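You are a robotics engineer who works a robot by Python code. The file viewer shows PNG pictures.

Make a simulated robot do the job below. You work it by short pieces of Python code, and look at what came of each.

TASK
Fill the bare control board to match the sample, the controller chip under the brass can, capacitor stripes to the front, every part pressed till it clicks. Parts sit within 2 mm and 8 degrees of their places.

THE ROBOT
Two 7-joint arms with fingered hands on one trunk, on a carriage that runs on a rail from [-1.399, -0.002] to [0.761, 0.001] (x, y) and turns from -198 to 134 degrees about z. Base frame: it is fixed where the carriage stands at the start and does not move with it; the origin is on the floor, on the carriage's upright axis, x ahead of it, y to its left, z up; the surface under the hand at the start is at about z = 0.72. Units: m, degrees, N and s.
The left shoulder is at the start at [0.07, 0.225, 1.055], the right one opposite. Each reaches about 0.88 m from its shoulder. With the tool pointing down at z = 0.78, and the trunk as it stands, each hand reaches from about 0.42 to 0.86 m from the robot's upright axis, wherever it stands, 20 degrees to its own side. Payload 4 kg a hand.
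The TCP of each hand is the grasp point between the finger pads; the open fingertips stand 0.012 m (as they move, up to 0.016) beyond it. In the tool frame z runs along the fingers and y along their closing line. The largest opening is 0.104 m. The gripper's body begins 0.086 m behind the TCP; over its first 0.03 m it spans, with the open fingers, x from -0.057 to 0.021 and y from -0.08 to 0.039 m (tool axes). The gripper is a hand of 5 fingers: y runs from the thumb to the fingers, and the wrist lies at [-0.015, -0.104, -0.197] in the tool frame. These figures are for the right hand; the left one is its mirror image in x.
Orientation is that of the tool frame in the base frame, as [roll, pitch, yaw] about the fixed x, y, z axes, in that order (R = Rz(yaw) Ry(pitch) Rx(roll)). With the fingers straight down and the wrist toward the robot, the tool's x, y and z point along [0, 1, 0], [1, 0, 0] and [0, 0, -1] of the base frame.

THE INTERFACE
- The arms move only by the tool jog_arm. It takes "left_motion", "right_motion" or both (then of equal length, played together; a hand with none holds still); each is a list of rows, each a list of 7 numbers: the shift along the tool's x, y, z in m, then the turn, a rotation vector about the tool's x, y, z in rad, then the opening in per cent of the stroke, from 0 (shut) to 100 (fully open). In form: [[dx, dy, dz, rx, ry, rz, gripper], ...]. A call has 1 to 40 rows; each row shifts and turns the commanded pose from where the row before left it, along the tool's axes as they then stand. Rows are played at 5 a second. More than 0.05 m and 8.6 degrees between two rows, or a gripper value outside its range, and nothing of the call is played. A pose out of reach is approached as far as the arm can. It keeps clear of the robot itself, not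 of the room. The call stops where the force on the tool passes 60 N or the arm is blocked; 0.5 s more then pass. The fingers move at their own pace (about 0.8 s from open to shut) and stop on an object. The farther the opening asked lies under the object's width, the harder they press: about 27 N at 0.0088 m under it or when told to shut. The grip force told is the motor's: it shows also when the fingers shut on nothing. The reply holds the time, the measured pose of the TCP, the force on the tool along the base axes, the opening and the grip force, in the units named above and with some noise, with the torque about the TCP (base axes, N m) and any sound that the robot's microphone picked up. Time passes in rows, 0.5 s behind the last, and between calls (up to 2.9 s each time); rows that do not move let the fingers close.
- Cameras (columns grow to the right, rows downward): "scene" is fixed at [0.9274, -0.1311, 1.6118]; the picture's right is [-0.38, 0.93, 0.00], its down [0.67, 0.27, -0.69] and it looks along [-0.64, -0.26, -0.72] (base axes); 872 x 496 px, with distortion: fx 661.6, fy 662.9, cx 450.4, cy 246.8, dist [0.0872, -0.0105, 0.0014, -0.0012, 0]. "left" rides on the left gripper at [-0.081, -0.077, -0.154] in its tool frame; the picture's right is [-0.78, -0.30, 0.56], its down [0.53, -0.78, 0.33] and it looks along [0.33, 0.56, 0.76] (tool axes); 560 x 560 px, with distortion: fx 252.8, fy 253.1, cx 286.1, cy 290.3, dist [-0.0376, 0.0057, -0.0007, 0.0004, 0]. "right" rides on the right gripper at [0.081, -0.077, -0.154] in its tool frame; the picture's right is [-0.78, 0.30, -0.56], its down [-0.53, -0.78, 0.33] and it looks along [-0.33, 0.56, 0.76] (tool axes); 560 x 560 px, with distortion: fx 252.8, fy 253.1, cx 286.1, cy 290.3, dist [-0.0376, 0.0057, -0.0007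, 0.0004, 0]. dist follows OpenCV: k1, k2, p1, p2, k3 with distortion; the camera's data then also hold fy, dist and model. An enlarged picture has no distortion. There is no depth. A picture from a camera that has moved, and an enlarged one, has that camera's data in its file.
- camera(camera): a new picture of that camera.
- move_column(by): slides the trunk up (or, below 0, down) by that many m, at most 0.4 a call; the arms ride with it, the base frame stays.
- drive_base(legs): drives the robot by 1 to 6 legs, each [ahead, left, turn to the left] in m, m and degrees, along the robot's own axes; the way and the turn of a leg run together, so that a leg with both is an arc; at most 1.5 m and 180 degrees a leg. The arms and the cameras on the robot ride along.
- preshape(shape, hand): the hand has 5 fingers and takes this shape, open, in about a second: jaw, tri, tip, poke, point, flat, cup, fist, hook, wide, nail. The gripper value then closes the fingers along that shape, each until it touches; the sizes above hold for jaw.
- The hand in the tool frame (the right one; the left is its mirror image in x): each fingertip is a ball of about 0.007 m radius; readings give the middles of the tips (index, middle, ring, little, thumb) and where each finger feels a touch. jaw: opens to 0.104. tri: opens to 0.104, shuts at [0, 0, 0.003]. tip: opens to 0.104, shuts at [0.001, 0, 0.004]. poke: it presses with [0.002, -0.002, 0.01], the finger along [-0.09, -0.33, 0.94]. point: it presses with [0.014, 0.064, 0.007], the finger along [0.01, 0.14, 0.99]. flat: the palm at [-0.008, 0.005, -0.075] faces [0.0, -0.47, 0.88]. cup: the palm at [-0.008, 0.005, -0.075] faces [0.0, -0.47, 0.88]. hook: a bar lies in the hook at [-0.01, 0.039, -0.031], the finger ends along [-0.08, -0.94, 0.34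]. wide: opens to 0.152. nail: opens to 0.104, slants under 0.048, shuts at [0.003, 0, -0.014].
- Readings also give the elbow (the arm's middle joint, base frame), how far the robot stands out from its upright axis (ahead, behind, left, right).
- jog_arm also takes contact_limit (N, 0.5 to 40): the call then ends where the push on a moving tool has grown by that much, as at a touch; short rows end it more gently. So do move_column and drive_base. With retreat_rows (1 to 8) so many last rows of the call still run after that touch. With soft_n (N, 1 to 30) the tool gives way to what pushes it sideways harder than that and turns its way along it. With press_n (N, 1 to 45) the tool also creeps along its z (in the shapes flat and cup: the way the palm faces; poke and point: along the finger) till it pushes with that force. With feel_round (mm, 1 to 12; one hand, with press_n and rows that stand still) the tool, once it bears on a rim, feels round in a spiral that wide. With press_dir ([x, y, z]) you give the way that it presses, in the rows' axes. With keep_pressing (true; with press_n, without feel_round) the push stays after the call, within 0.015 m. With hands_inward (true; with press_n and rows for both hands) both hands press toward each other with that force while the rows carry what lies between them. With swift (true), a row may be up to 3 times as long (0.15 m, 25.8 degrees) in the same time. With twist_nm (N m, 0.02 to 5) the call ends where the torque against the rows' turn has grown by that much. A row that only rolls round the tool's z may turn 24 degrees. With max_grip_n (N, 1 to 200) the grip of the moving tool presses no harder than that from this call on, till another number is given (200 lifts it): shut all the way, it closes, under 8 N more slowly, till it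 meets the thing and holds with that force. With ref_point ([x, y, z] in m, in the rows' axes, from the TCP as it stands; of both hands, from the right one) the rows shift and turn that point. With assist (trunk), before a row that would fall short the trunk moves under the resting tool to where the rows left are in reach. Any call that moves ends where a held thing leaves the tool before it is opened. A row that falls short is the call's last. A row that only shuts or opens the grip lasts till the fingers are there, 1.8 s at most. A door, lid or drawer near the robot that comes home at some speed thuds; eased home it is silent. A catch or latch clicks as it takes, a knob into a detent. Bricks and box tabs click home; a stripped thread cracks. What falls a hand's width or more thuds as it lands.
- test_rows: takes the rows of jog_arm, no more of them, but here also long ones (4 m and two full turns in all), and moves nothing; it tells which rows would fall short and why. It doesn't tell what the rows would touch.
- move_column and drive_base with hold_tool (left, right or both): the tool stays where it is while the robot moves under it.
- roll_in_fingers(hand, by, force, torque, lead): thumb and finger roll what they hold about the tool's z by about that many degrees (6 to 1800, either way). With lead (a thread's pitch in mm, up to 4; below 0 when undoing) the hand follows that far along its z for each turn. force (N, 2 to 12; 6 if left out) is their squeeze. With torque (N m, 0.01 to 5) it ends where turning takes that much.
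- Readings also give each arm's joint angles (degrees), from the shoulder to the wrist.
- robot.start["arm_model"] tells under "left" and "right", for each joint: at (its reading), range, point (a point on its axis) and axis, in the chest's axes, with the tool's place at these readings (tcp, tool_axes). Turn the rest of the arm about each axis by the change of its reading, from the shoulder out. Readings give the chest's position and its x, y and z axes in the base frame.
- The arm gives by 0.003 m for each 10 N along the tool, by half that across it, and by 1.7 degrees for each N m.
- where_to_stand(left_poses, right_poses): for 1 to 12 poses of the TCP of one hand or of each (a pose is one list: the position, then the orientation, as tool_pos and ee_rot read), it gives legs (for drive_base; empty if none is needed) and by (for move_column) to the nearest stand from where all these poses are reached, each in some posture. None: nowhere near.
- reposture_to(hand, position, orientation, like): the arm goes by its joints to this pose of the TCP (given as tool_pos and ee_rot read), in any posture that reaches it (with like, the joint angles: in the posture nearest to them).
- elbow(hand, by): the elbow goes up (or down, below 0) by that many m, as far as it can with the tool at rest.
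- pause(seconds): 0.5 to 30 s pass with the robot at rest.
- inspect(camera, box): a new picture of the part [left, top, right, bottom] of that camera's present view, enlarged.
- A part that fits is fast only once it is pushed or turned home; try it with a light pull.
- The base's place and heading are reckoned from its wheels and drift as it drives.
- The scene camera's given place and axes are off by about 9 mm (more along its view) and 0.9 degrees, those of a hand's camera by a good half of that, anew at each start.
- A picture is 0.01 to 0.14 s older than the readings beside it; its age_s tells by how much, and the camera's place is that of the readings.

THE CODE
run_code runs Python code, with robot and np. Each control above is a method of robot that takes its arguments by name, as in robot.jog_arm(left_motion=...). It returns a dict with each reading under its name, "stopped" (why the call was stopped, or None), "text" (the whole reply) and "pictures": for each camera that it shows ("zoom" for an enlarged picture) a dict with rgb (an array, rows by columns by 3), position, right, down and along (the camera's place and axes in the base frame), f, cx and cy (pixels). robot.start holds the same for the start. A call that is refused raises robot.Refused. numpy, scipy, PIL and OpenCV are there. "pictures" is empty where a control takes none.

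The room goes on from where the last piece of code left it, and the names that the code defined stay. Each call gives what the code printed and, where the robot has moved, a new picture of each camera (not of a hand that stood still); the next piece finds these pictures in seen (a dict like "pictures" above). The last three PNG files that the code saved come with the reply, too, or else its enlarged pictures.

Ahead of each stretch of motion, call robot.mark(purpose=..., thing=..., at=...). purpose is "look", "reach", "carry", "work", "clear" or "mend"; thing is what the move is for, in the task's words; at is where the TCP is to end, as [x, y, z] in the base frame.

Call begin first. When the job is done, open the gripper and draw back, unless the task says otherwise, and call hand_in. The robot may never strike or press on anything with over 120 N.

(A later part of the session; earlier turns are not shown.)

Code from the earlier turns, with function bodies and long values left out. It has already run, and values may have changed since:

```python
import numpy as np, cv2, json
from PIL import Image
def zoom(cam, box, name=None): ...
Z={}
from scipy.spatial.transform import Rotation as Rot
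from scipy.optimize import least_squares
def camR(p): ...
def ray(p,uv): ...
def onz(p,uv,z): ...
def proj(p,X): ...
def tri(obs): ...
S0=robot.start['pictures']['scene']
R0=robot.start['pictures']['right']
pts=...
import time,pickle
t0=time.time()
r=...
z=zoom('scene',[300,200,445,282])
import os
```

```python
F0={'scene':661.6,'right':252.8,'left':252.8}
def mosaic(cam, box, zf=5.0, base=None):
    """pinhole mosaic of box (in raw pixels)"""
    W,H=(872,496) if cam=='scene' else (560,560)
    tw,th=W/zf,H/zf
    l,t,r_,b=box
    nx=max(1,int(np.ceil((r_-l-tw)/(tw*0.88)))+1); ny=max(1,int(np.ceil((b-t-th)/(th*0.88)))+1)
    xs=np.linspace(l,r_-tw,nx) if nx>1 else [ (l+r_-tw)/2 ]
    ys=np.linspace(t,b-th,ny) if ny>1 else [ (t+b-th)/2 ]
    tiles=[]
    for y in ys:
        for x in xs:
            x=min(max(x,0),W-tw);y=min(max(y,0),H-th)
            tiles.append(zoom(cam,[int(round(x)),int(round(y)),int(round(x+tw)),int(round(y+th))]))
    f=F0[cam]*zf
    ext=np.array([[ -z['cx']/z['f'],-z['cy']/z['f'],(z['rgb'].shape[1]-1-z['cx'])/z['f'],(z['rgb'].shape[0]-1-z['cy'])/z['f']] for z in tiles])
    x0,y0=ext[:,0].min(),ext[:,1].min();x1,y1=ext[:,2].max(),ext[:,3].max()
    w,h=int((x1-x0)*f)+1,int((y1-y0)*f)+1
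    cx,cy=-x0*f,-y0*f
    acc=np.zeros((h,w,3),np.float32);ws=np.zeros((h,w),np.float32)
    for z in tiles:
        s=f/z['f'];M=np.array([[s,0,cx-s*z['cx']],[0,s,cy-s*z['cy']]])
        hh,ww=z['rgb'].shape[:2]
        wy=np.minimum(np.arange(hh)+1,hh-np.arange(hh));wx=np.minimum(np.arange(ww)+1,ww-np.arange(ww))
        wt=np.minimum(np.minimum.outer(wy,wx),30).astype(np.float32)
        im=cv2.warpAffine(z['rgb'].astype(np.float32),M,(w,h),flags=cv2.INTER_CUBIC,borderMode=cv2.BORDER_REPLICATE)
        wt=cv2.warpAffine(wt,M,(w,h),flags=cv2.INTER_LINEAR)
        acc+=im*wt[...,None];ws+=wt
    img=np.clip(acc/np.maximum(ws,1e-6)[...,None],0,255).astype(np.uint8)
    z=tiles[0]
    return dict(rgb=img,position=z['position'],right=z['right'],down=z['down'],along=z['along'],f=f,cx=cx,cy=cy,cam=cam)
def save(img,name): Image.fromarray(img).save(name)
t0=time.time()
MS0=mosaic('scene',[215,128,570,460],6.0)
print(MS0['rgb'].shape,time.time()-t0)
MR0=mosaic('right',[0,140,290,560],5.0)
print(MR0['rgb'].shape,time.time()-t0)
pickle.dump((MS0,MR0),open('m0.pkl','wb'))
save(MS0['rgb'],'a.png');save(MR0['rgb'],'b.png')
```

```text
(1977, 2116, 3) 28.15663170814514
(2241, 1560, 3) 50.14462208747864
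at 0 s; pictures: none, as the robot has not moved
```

View /workdir/runs/start0/a.png

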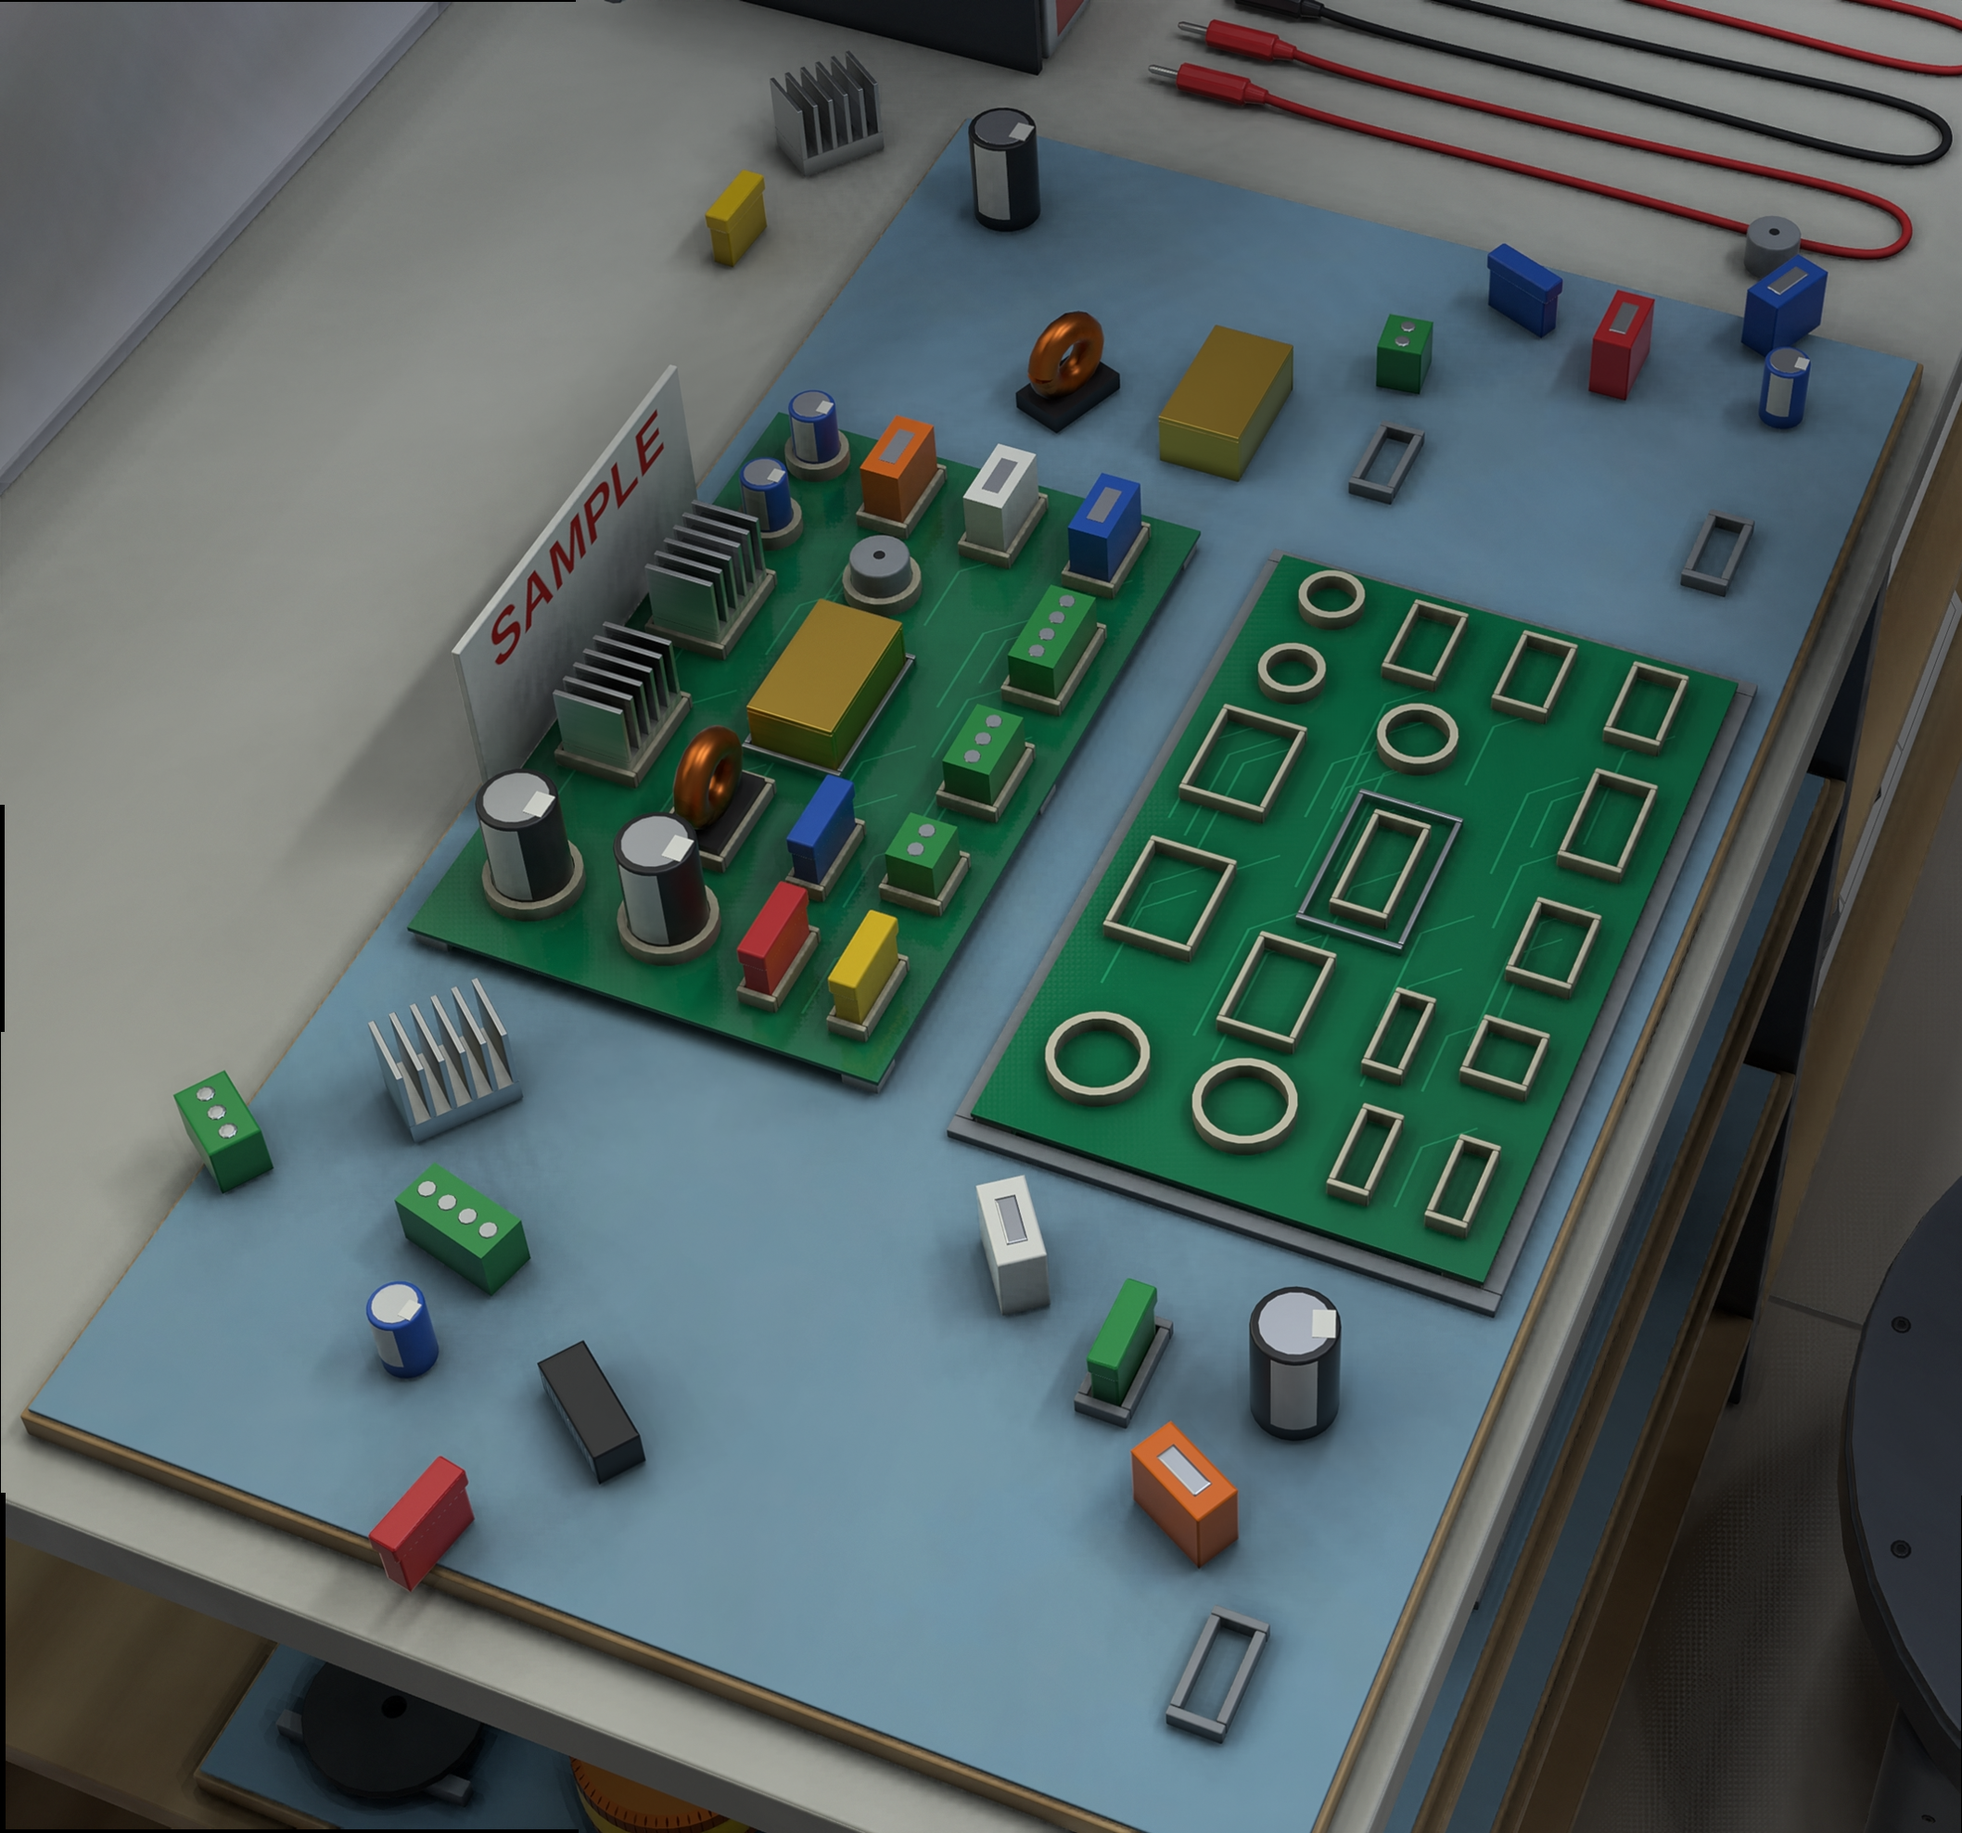

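View /workdir/runs/start0/b.png

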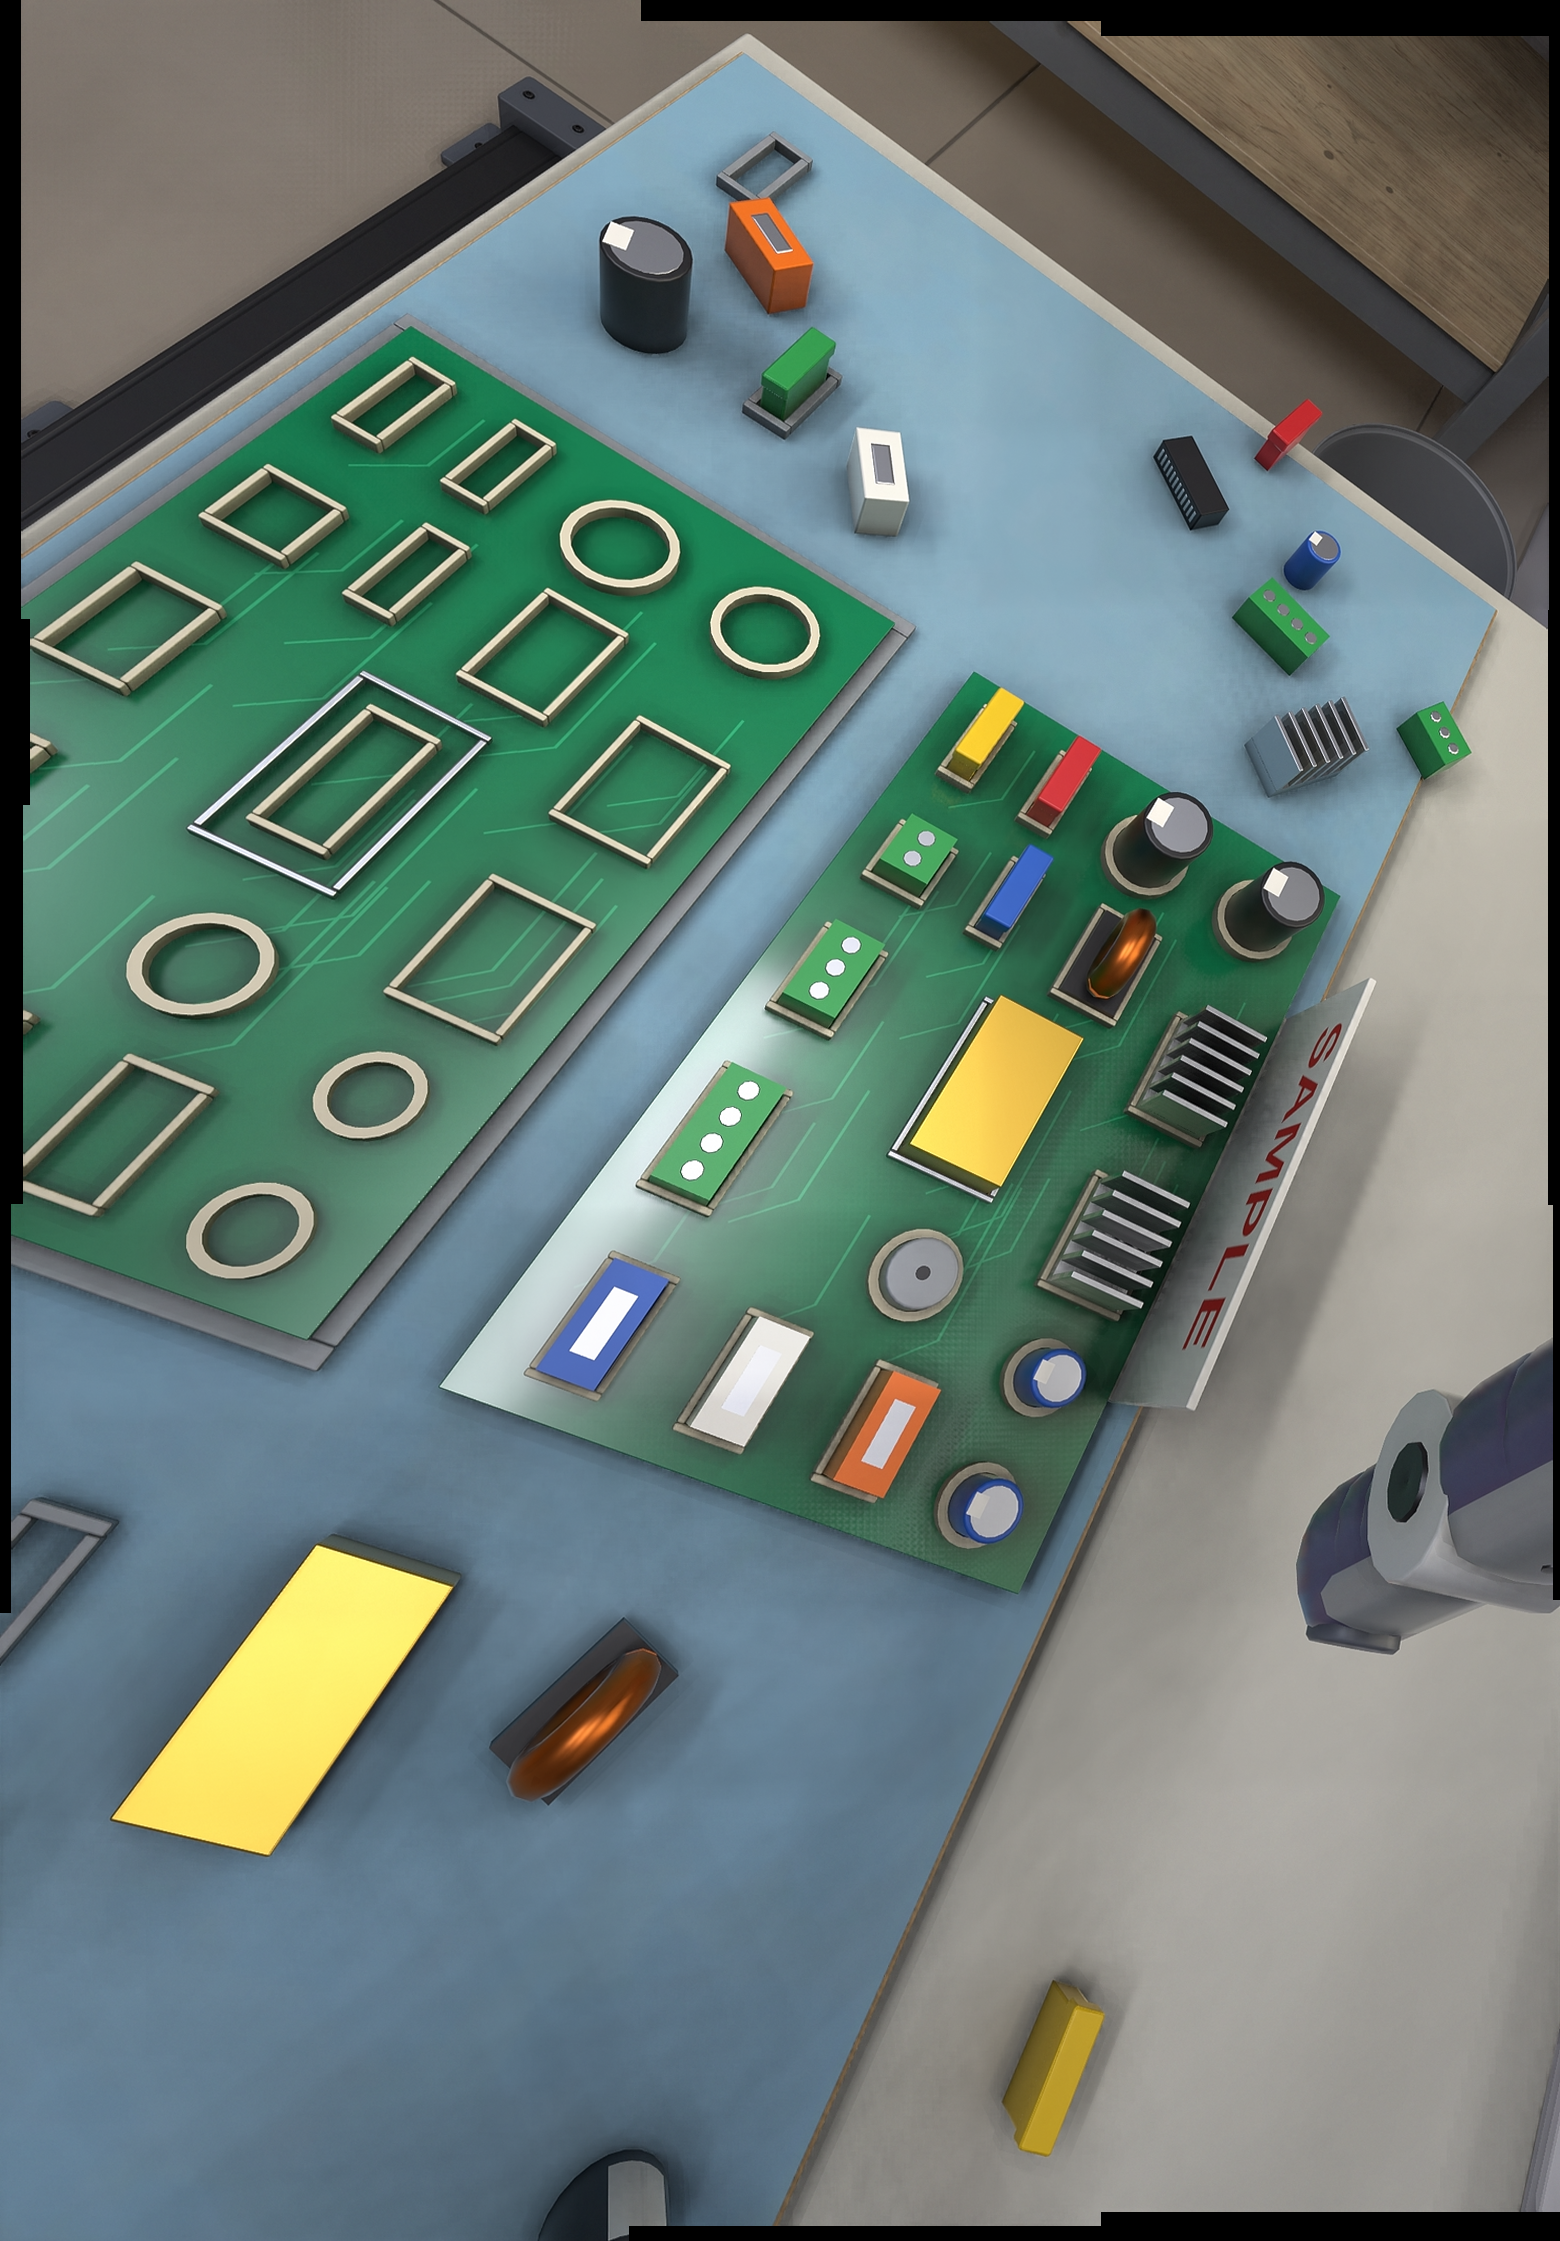

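```python
k=2116/1988
C=[('b++',(1503,1299),(411,326)),('b+-',(984,1130),(895,624)),('b--',(1298,562),(309,1338)),
('s++',(888,1097),(974,672)),('s+-',(413,940),(1339,895)),('s-+',(1216,539),(440,1386)),('s--',(789,417),(1019,1592)),
('sign1',(462,660),(1372,980)),('sign2',(683,372),(1192,1409)),('buz',(890,562),(922,1272)),
('t4a',(1050,659),(748,1090)),('t4b',(1080,608),(692,1170)),('lt3a',(208,1108),(1453,748)),('lt3b',(230,1146),(1436,716)),
('lt4a',(432,1204),(1311,637)),('lt4b',(494,1245),(1269,596)),('can++',(1253,444),(316,1546)),('can+-',(1174,424),(454,1586)),('can--',(1232,330),(269,1855)),('can-+',(1310,349),(111,1818)),
('mat',(27,1430),(1495,610)),('white_bot',(1062,1322),(855,533)) ][:-1]
def adj(p,d):
    q=dict(p);R=Rot.from_rotvec(d[3:]).as_matrix()@camR(p)
    q['position']=np.array(p['position'])+d[:3];q['right'],q['down'],q['along']=R.T;return q
us=np.array([c[1] for c in C])*k;ur=np.array([c[2] for c in C],float)
X0=np.array([tri([(MS0,a),(MR0,b)])[0] for a,b in zip(us,ur)])
def res(x):
    a=adj(MS0,x[:6]);b=adj(MR0,x[6:12]);X=x[12:].reshape(-1,3)
    r=[(proj(a,X)-us).ravel()/1.2,(proj(b,X)-ur).ravel()/1.2,x[:3]/0.006,x[3:6]/0.01,x[6:9]/0.003,x[9:12]/0.005]
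    r.append((X[0:3,2]-X[0:3,2].mean())/0.0002);r.append((X[3:7,2]-X[3:7,2].mean())/0.0002)
    r.append([(X[12,2]-X[14,2])/0.0003])
    return np.concatenate(r)
s=least_squares(res,np.r_[np.zeros(12),X0.ravel()],x_scale=0.001)
print(s.x[:12],np.degrees(s.x[3:6]),np.degrees(s.x[9:12]),s.cost)
X=s.x[12:].reshape(-1,3)
for c,x in zip(C,X):print(c[0],x)
print(np.round(s.fun[:84],1))
A0=adj(MS0,s.x[:6]);B0=adj(MR0,s.x[6:12])
```

```text
[-0.0084 -0.0004  0.0157  0.0049 -0.0029 -0.0114  0.0021  0.0001 -0.0039  0.0028 -0.0031  0.0009] [ 0.2824 -0.1669 -0.6557] [ 0.1609 -0.1773  0.0492] 13.759443117514113
b++ [ 0.3509 -0.295   0.7502]
b+- [ 0.3511 -0.4547  0.7501]
b-- [ 0.1013 -0.4553  0.7503]
s++ [ 0.351  -0.4853  0.7508]
s+- [ 0.351  -0.6446  0.7508]
s-+ [ 0.1013 -0.4852  0.7508]
s-- [ 0.1012 -0.645   0.7509]
sign1 [ 0.2951 -0.6479  0.818 ]
sign2 [ 0.156  -0.6483  0.8173]
buz [ 0.1659 -0.5729  0.7672]
t4a [ 0.1899 -0.5049  0.7711]
t4b [ 0.1658 -0.5051  0.7712]
lt3a [ 0.4347 -0.6596  0.7636]
lt3b [ 0.4437 -0.6465  0.7634]
lt4a [ 0.4402 -0.5826  0.7637]
lt4b [ 0.4457 -0.5596  0.7634]
can++ [ 0.0661 -0.4855  0.7633]
can+- [ 0.0665 -0.5148  0.7627]
can-- [ 0.0152 -0.5146  0.7633]
can-+ [ 0.0155 -0.4853  0.7643]
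mat [ 0.5343 -0.6581  0.7421]
[ 0.   0.1 -0.5 -0.7  0.8  0.7  0.2 -0.5  0.1  0.3 -0.3 -0.6 -0.5  1.1  0.1  0.  -1.2 -0.4  0.8  0.1  0.3  0.   0.6 -0.  -0.1 -0.1 -0.2 -0.1 -0.1  0.1  0.1
  0.   0.9 -0.2 -0.1  0.  -0.4  0.1 -0.4  0.1 -0.2 -0.1 -0.   0.1 -0.4 -0.9  0.5  0.5  0.4 -0.5  0.1  0.3 -0.2 -0.4 -0.4  0.6  0.1  0.  -1.1 -0.2  0.7  0.1
  0.2  0.   0.5  0.1 -0.1 -0.2 -0.3 -0.1 -0.2  0.1  0.2  0.   0.5  0.1 -0.1 -0.  -0.2 -0.  -0.2 -0.  -0.4 -0.1]
at 0 s; pictures: none, as the robot has not moved
```

```python
ORG=np.array([0.2262,-0.3751,0.7422])
def shift(p,o):
    q=dict(p);q['position']=np.array(p['position'])-o;return q
CS=shift(A0,ORG);CR=shift(B0,ORG)
def rect(p,x0,x1,y0,y1,z,res=0.0002,grid=0.01):
    xs=np.arange(x0,x1,res);ys=np.arange(y1,y0,-res)
    G=np.stack(np.meshgrid(xs,ys),-1).reshape(-1,2)
    uv=proj(p,np.c_[G,np.full(len(G),z)]).reshape(len(ys),len(xs),2).astype(np.float32)
    im=cv2.remap(p['rgb'],uv[...,0],uv[...,1],cv2.INTER_CUBIC)
    if grid:
        for x in np.arange(np.ceil(x0/grid)*grid,x1,grid):
            u=int(round((x-x0)/res));cv2.line(im,(u,0),(u,8),(255,255,0),1);
            if abs(round(x/grid))%2==0: cv2.putText(im,'%d'%round(x*1000),(u-12,22),0,0.4,(255,255,0),1)
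        for y in np.arange(np.ceil(y0/grid)*grid,y1,grid):
            v=int(round((y1-y)/res));cv2.line(im,(0,v),(8,v),(255,255,0),1)
            if abs(round(y/grid))%2==0: cv2.putText(im,'%d'%round(y*1000),(10,v+4),0,0.4,(255,255,0),1)
    return im
a=rect(CS,-0.14,0.14,-0.09,0.09,0.012);b=rect(CR,-0.14,0.14,-0.09,0.09,0.012)
save(a,'a.png');save((a//2+b//2),'b.png')
```

```text
at 0 s; pictures: a.png, b.png
```

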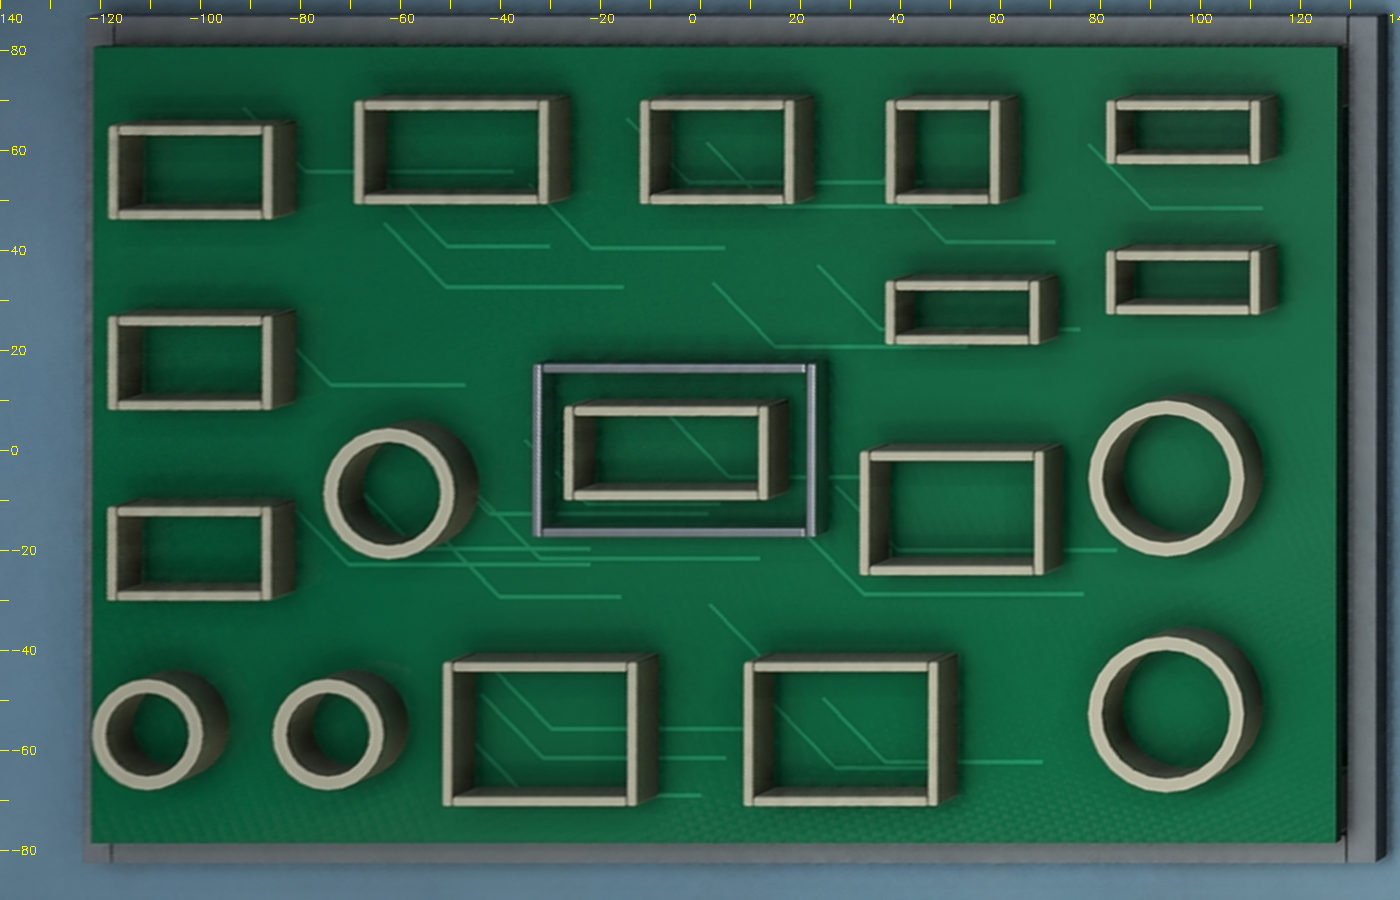

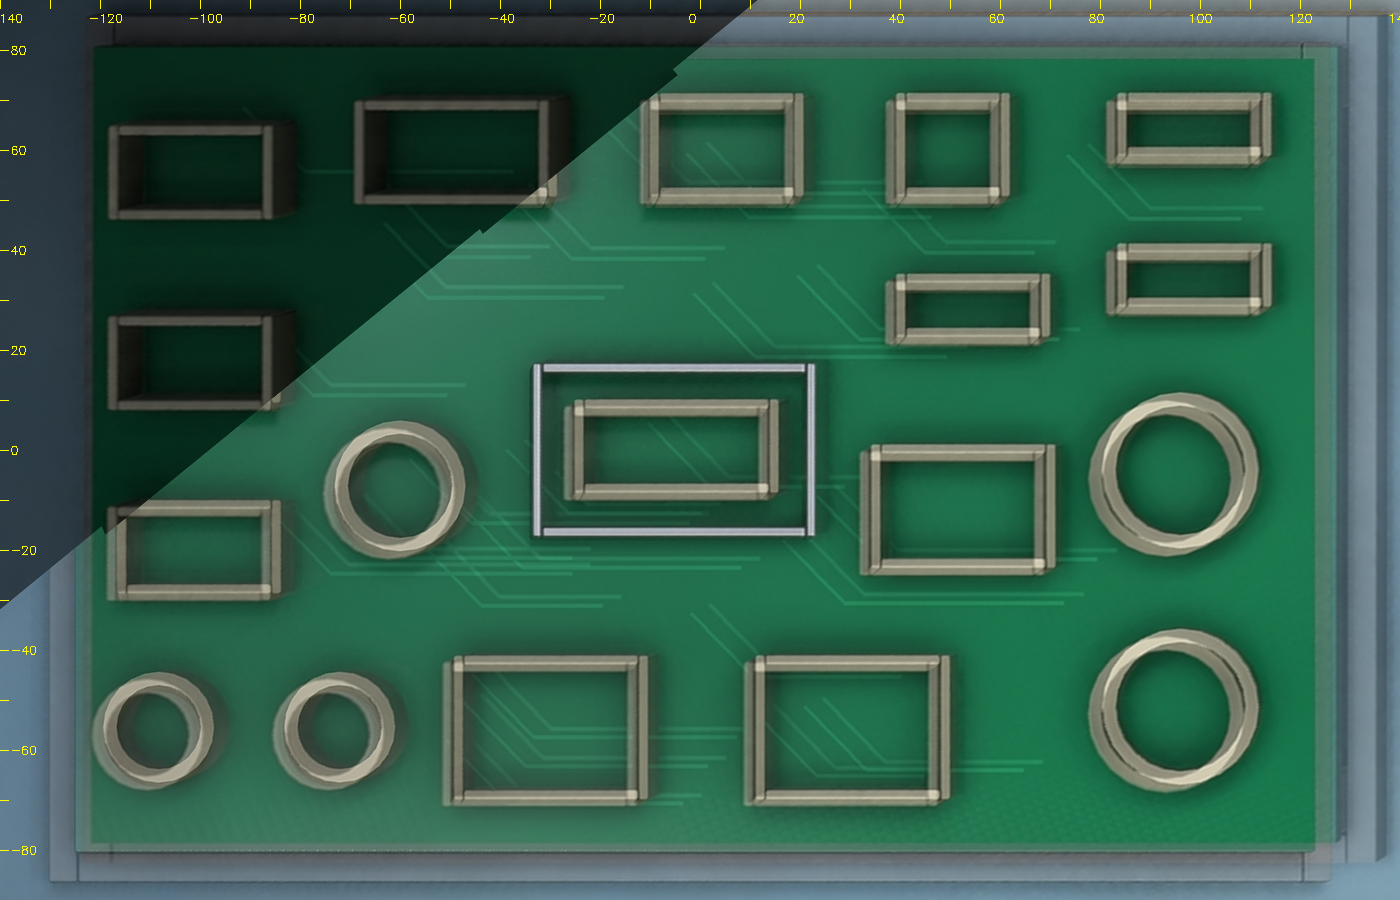

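View /workdir/runs/start0/a.png

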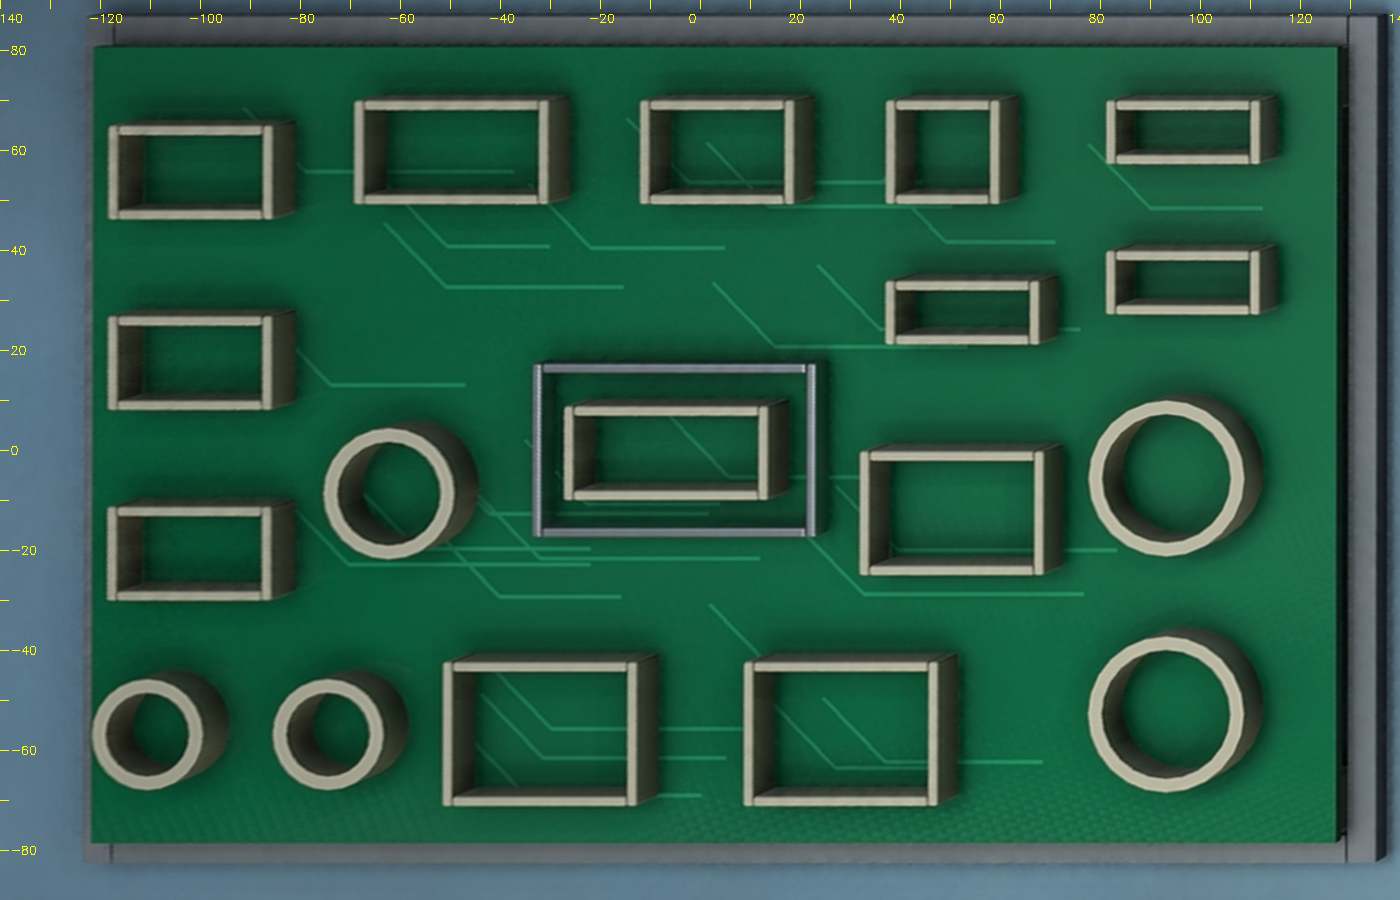

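View /workdir/runs/start0/b.png

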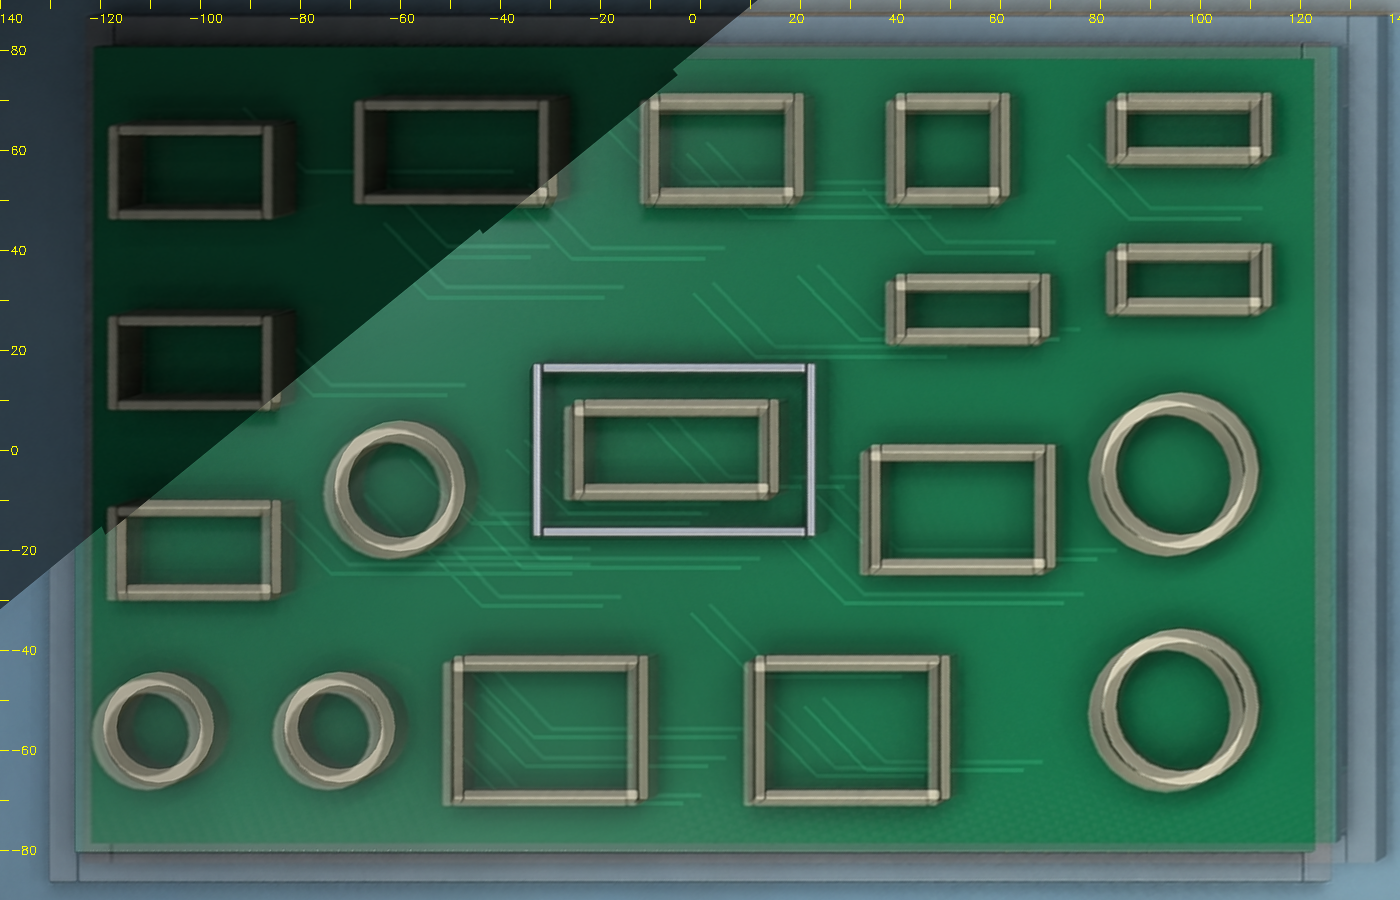

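```python
lib=r'''
from scipy.ndimage import map_coordinates, gaussian_filter
def T_of(p,rv=(0,0,0)):
    T=np.eye(4);T[:3,:3]=Rot.from_rotvec(rv).as_matrix();T[:3,3]=p;return T
def Tyaw(x,y,z,yaw): return T_of((x,y,z),(0,0,np.radians(yaw)))
def Tinv(T):
    U=np.eye(4);U[:3,:3]=T[:3,:3].T;U[:3,3]=-T[:3,:3].T@T[:3,3];return U
def app(T,X): return np.asarray(X)@T[:3,:3].T+T[:3,3]
def camT(p):
    T=np.eye(4);U,_,Vt=np.linalg.svd(camR(p));T[:3,:3]=U@Vt;T[:3,3]=p['position'];return T
def withT(p,T):
    q=dict(p);q['position']=T[:3,3].copy();q['right'],q['down'],q['along']=T[:3,:3].T.copy();return q
# primitives (metres): dict(k='box'|'rect'|'cyl'|'disc', L,W or r, z0,z1, o=(ox,oy), n=samples, e='tvb')
def prim_samples(pr,c):
    """c camera position in local frame. returns P,Tan,vis,kind"""
    P=[];Tn=[];V=[];K=[]
    ox,oy=pr.get('o',(0,0));k=pr['k'];z1=pr['z1'];z0=pr.get('z0',z1);e=pr.get('e','tvb');n=pr.get('n',6)
    c=c-np.array([ox,oy,0])
    if k in('box','rect'):
        a,b=pr['L']/2,pr['W']/2
        s=np.linspace(-0.8,0.8,n);o=np.ones(n)
        fv={(0,1):c[0]>a,(0,-1):c[0]<-a,(1,1):c[1]>b,(1,-1):c[1]<-b}
        for ax in(0,1):
            for sg in(1,-1):
                for z,kk in((z1,'t'),(z0,'b')):
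                    if kk not in e or (k=='rect' and kk=='b'):continue
                    if ax==0:P.append(np.c_[sg*a*o,b*s,z*o]);Tn.append(np.tile([0,1.,0],(n,1)))
                    else:P.append(np.c_[a*s,sg*b*o,z*o]);Tn.append(np.tile([1.,0,0],(n,1)))
                    V+= [True if kk=='t' else fv[(ax,sg)]]*n;K+=[kk]*n
        if k=='box' and 'v' in e:
            for sx in(1,-1):
                for sy in(1,-1):
                    P.append(np.c_[sx*a*o,sy*b*o,(z0+z1)/2+(z1-z0)/2*s]);Tn.append(np.tile([0,0,1.],(n,1)))
                    V+=[fv[(0,sx)] or fv[(1,sy)]]*n;K+=['v']*n
    else:
        r=pr['r'];m=4*n;th=(np.arange(m)+0.5)*2*np.pi/m;u=np.c_[np.cos(th),np.sin(th)];t=np.c_[-u[:,1],u[:,0],np.zeros(m)]
        if 't' in e:P.append(np.c_[r*u,np.full(m,z1)]);Tn.append(t);V+=[True]*m;K+=['t']*m
        if k=='cyl':
            d=max(np.hypot(c[0],c[1]),r*1.001)
            if 'b' in e:P.append(np.c_[r*u,np.full(m,z0)]);Tn.append(t);V+=list(u@c[:2]>r+0.25*d);K+=['b']*m
            if 'v' in e:
                ph=np.arctan2(c[1],c[0]);al=np.arccos(r/d);s=np.linspace(-0.8,0.8,n)
                for sg in(1,-1):
                    P.append(np.c_[np.full(n,r*np.cos(ph+sg*al)),np.full(n,r*np.sin(ph+sg*al)),(z0+z1)/2+(z1-z0)/2*s]);Tn.append(np.tile([0,0,1.],(n,1)));V+=[d>2*r]*n;K+=['v']*n
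    if not P: return np.zeros((0,3)),np.zeros((0,3)),np.zeros(0,bool),[]
    return np.vstack(P)+np.array([ox,oy,0]),np.vstack(Tn),np.array(V,bool),K
def obj_samples(T,prims,cpos):
    c=app(Tinv(T),cpos);o=[prim_samples(pr,c) for pr in prims]
    return app(T,np.vstack([a[0] for a in o])),np.vstack([a[1] for a in o])@T[:3,:3].T,np.concatenate([a[2] for a in o])
def occluded(X,cpos,objs,eps=0.0003):
    occ=np.zeros(len(X),bool)
    for T,prims in objs:
        U=Tinv(T);A=app(U,X);c=app(U,cpos);D=c-A
        for pr in prims:
            if pr['k'] not in('box','cyl') or pr.get('hollow'):continue
            ox,oy=pr.get('o',(0,0));B=A-np.array([ox,oy,0]);Dz=np.where(abs(D)<1e-9,1e-9,D)
            t1=(pr['z0']+eps-B[:,2])/Dz[:,2];t2=(pr['z1']-eps-B[:,2])/Dz[:,2];lo=np.minimum(t1,t2);hi=np.maximum(t1,t2)
            if pr['k']=='box':
                for i,h in((0,pr['L']/2-eps),(1,pr['W']/2-eps)):
                    t1=(-h-B[:,i])/Dz[:,i];t2=(h-B[:,i])/Dz[:,i];lo=np.maximum(lo,np.minimum(t1,t2));hi=np.minimum(hi,np.maximum(t1,t2))
            else:
                a=(Dz[:,:2]**2).sum(1);b=(B[:,:2]*Dz[:,:2]).sum(1);cc=(B[:,:2]**2).sum(1)-(pr['r']-eps)**2;di=b*b-a*cc
                sq=np.sqrt(np.maximum(di,0));lo=np.maximum(lo,(-b-sq)/a);hi=np.where(di>0,np.minimum(hi,(-b+sq)/a),-1)
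            occ|=(hi>np.maximum(lo,0))&(lo<1)
    return occ
def prep(p):
    if 'fl' not in p:
        a=np.sqrt(p['rgb'].astype(np.float32)+4)*8
        p['fl']=cv2.GaussianBlur(a,(0,0),0.8)
        p['valid']=cv2.erode((p['rgb'].sum(2)>0).astype(np.uint8),np.ones((9,9),np.uint8))
    return p
def measure(p,X,Tn,rad,thr=1.2):
    """rad: search radius in metres. returns q,normal,strength,mpp"""
    prep(p);uv=proj(p,X);t=proj(p,X+Tn*1e-4)-uv;tl=np.linalg.norm(t,axis=1);t=t/np.maximum(tl,1e-9)[:,None];n=np.c_[-t[:,1],t[:,0]]
    dep=(X-p['position'])@p['along'];mpp=np.maximum(dep,1e-3)/p['f'];rp=np.maximum(rad/mpp,1.5)
    R=int(min(np.ceil(np.median(rp)*1.5),45))+2;s=np.arange(-R,R+0.01,0.5);w=np.array([-3,-1.5,0,1.5,3])
    G=uv[:,None,None,:]+s[None,:,None,None]*n[:,None,None,:]+w[None,None,:,None]*t[:,None,None,:]
    G=G.reshape(len(X),-1,2).astype(np.float32)
    I=cv2.remap(p['fl'],G[...,0],G[...,1],cv2.INTER_LINEAR).reshape(len(X),len(s),5,3).mean(2)
    g=np.zeros((len(X),len(s)));g[:,2:-2]=np.linalg.norm(I[:,4:]-I[:,:-4],axis=2)/2
    pk=np.zeros_like(g,bool);pk[:,3:-3]=(g[:,3:-3]>=g[:,2:-4])&(g[:,3:-3]>g[:,4:-2])
    sc=pk*np.sqrt(g)*np.exp(-0.5*(s[None]/rp[:,None])**2*1.5)*(abs(s[None])<=rp[:,None]*1.5)*(g>thr)
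    i=sc.argmax(1);ar=np.arange(len(X));ok=sc[ar,i]>0;i=np.clip(i,1,len(s)-2)
    a,b,c=g[ar,i-1],g[ar,i],g[ar,i+1];off=s[i]+0.5*np.clip(0.5*(a-c)/np.minimum(a-2*b+c,-1e-6),-1,1)
    H,W=p['valid'].shape;ins=(uv[:,0]>5)&(uv[:,0]<W-6)&(uv[:,1]>5)&(uv[:,1]<H-6)&(dep>0.02)
    ui=np.clip(np.nan_to_num(uv),0,[W-1,H-1]).astype(int);ok&=ins&(p['valid'][ui[:,1],ui[:,0]]>0)&(tl*mpp>0.25e-4)
    if 'mask' in p: ok&=p['mask'][ui[:,1],ui[:,0]]>0
    return uv+off[:,None]*n,n,b*ok,mpp
def fit(x0,scale,model,rads=(0.002,0.001,0.0005,0.0004),prior=None,others=(),fs=0.00015,verbose=False):
    """model(x)-> list of (cam,[(T,prims),..]). robust edge fit"""
    x=np.array(x0,float);scale=np.array(scale,float)
    for rad in rads:
        M=[]
        for p,objs in model(x):
            S=[obj_samples(T,pr,p['position']) for T,pr in objs]
            X=np.vstack([s[0] for s in S]);Tn=np.vstack([s[1] for s in S]);v=np.concatenate([s[2] for s in S])
            v&=~occluded(X,p['position'],list(objs)+list(others))
            q,n,st,mpp=measure(p,X,Tn,rad);ok=v&(st>0)
            M.append((ok,q[ok],n[ok],np.minimum(np.sqrt(st[ok]/6),1)*mpp[ok],v.sum()))
        def res(x):
            r=[]
            for (p,objs),(ok,q,n,w,_) in zip(model(x),M):
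                X=np.vstack([obj_samples(T,pr,p['position'])[0] for T,pr in objs])[ok]
                r.append(((proj(p,X)-q)*n).sum(1)*w if len(X) else np.zeros(0))
            return np.concatenate(r)
        c=max(fs,rad/3)
        for it in range(2):
            r=res(x);J=np.stack([(res(x+0.01*scale[i]*np.eye(len(x))[i])-r)/0.01 for i in range(len(x))],1)
            pr0=np.zeros(0);Jp=np.zeros((0,len(x)))
            if prior is not None:
                pr0=np.array(prior(x));Jp=np.stack([(np.array(prior(x+0.01*scale[i]*np.eye(len(x))[i]))-pr0)/0.01 for i in range(len(x))],1)
            d=np.zeros(len(x))
            for j in range(8):
                rr=r+J@d;w=1/(1+(rr/c)**2)/(0.0003**2)
                Hs=J.T@(J*w[:,None])+Jp.T@Jp+np.eye(len(x))*1e-3
                d=-np.linalg.solve(Hs,J.T@(w*r)+Jp.T@pr0)
            x=x+d*scale
    r=res(x);sd=np.sqrt(np.diag(np.linalg.inv(Hs)))*scale
    info=dict(n=len(r),nvis=int(sum(m[4] for m in M)),inl=int((abs(r)<0.00025).sum()),med=float(np.median(abs(r))*1000) if len(r) else 9,sd=sd,H=Hs/np.outer(scale,scale))
    return x,info
def draw(p,objs,img=None,col=(255,0,255),others=(),sc=1.0,off=(0,0)):
    img=p['rgb'].copy() if img is None else img
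    for T,prims in objs:
        pp=[dict(q,n=14) for q in prims];X,Tn,v=obj_samples(T,pp,p['position'])
        v&=~occluded(X,p['position'],[(T,prims)]+list(others));v&=(X-p['position'])@p['along']>0.02
        for u in (proj(p,X[v])-off)*sc+(sc-1)/2 if v.any() else []:
            if abs(u).max()<1e4: cv2.circle(img,(int(round(u[0]*8)),int(round(u[1]*8))),8,col,-1,cv2.LINE_AA,3)
    return img
def crop(p,X,half,objs=(),size=400,col=(255,0,255),others=()):
    X=np.array(X,float);uv=proj(p,X)[0];h=half*p['f']/((X-p['position'])@p['along']);sc=size/(2*h);off=uv-h
    M=np.array([[sc,0,-off[0]*sc+(sc-1)/2],[0,sc,-off[1]*sc+(sc-1)/2]])
    im=cv2.warpAffine(p['rgb'],M,(size,size),flags=cv2.INTER_CUBIC)
    return draw(p,objs,im,col,others,sc,off)
def sheet(ims,nc):
    ims=list(ims)
    while len(ims)%nc: ims.append(np.zeros_like(ims[0]))
    return np.vstack([np.hstack(ims[i:i+nc]) for i in range(0,len(ims),nc)])
'''
open('lib1.py','w').write(lib);exec(lib)
mm=0.001
SOCK={'bluerelay':(-100,56,32.8,18.8),'white':(-100,18,32.8,18.8),'orange':(-100,-20,32.8,18.8),'t4':(-48,60,38.8,20.8),'t3':(5,60,30.8,20.8),'t2':(50,60,22.8,20.8),
'yellow':(98,64,30.8,12.8),'redfilm':(98,34,30.8,12.8),'bluefilm':(54,28,30.8,12.8),'chip':(-5,0,40.8,18.8),'toroid':(52,-12,36.8,24.8),'hs1':(-30,-56,38.8,28.8),'hs2':(30,-56,38.8,28.8),
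'buzzer':(-60,-8,26),'cap1':(95,-5,31),'cap2':(95,-52,31),'scap1':(-108.5,-56,22),'scap2':(-72.4,-56,22),'can':(-5,0,56.2,34.4)}
ZB=0.008;ZR=0.014;ZF=0.012
def sock_obj(k,s=None,z=None,wall=None):
    s=SOCK[k] if s is None else s
    z=(ZF if k=='can' else ZR) if z is None else z
    if len(s)==4:
        w=(1.5 if k=='can' else 2.0) if wall is None else wall
        pr=[dict(k='rect',L=s[2]*mm,W=s[3]*mm,z1=0,n=5),dict(k='rect',L=(s[2]-2*w)*mm,W=(s[3]-2*w)*mm,z1=0,n=5)]
    else:
        w=2.5 if wall is None else wall
        pr=[dict(k='disc',r=s[2]/2*mm,z1=0,n=5),dict(k='disc',r=(s[2]/2-w)*mm,z1=0,n=5)]
    return T_of((s[0]*mm,s[1]*mm,z)),pr
def board_obj(y=0,z=None): return T_of((0,y,ZB if z is None else z)),[dict(k='rect',L=0.25,W=0.16,z1=0,n=30)]
prep(CS);prep(CR)
def dT(d): return T_of(d[:3],d[3:6])
TS,TR=camT(CS),camT(CR)
def model(x):
    objs=[sock_obj(k,z=(x[13] if k=='can' else x[12])) for k in SOCK]+[board_obj(),board_obj(x[14],x[15])]
    return [(withT(CS,dT(x[:6])@TS),objs),(withT(CR,dT(x[6:12])@TR),objs)]
t0=time.time()
x,info=fit(np.r_[np.zeros(12),ZR,ZF,-0.19,0.0085],[1e-3]*16,model,rads=(0.001,0.0007,0.0005,0.0004))
print(x,{k:v for k,v in info.items() if k!='H'},time.time()-t0)
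m=model(x)
save(draw(*m[0])[550:1450,1000:1950],'a.png');save(draw(*m[1])[300:1400,0:950],'b.png')
```

```text
[ 0.001   0.0002  0.0008  0.0032 -0.0014  0.0002  0.0001 -0.0003  0.0002  0.0017  0.0028 -0.0002  0.014   0.0118 -0.1903  0.008 ] {'n': 1826, 'nvis': 2000, 'inl': 1671, 'med': 0.07222514579824903, 'sd': array([0.0002, 0.0001, 0.0002, 0.0005, 0.0004, 0.0002, 0.    , 0.    , 0.0001, 0.0006, 0.0009, 0.0002, 0.0001, 0.0001, 0.0001, 0.0001])} 4.524479627609253
at 0 s; pictures: a.png, b.png
```

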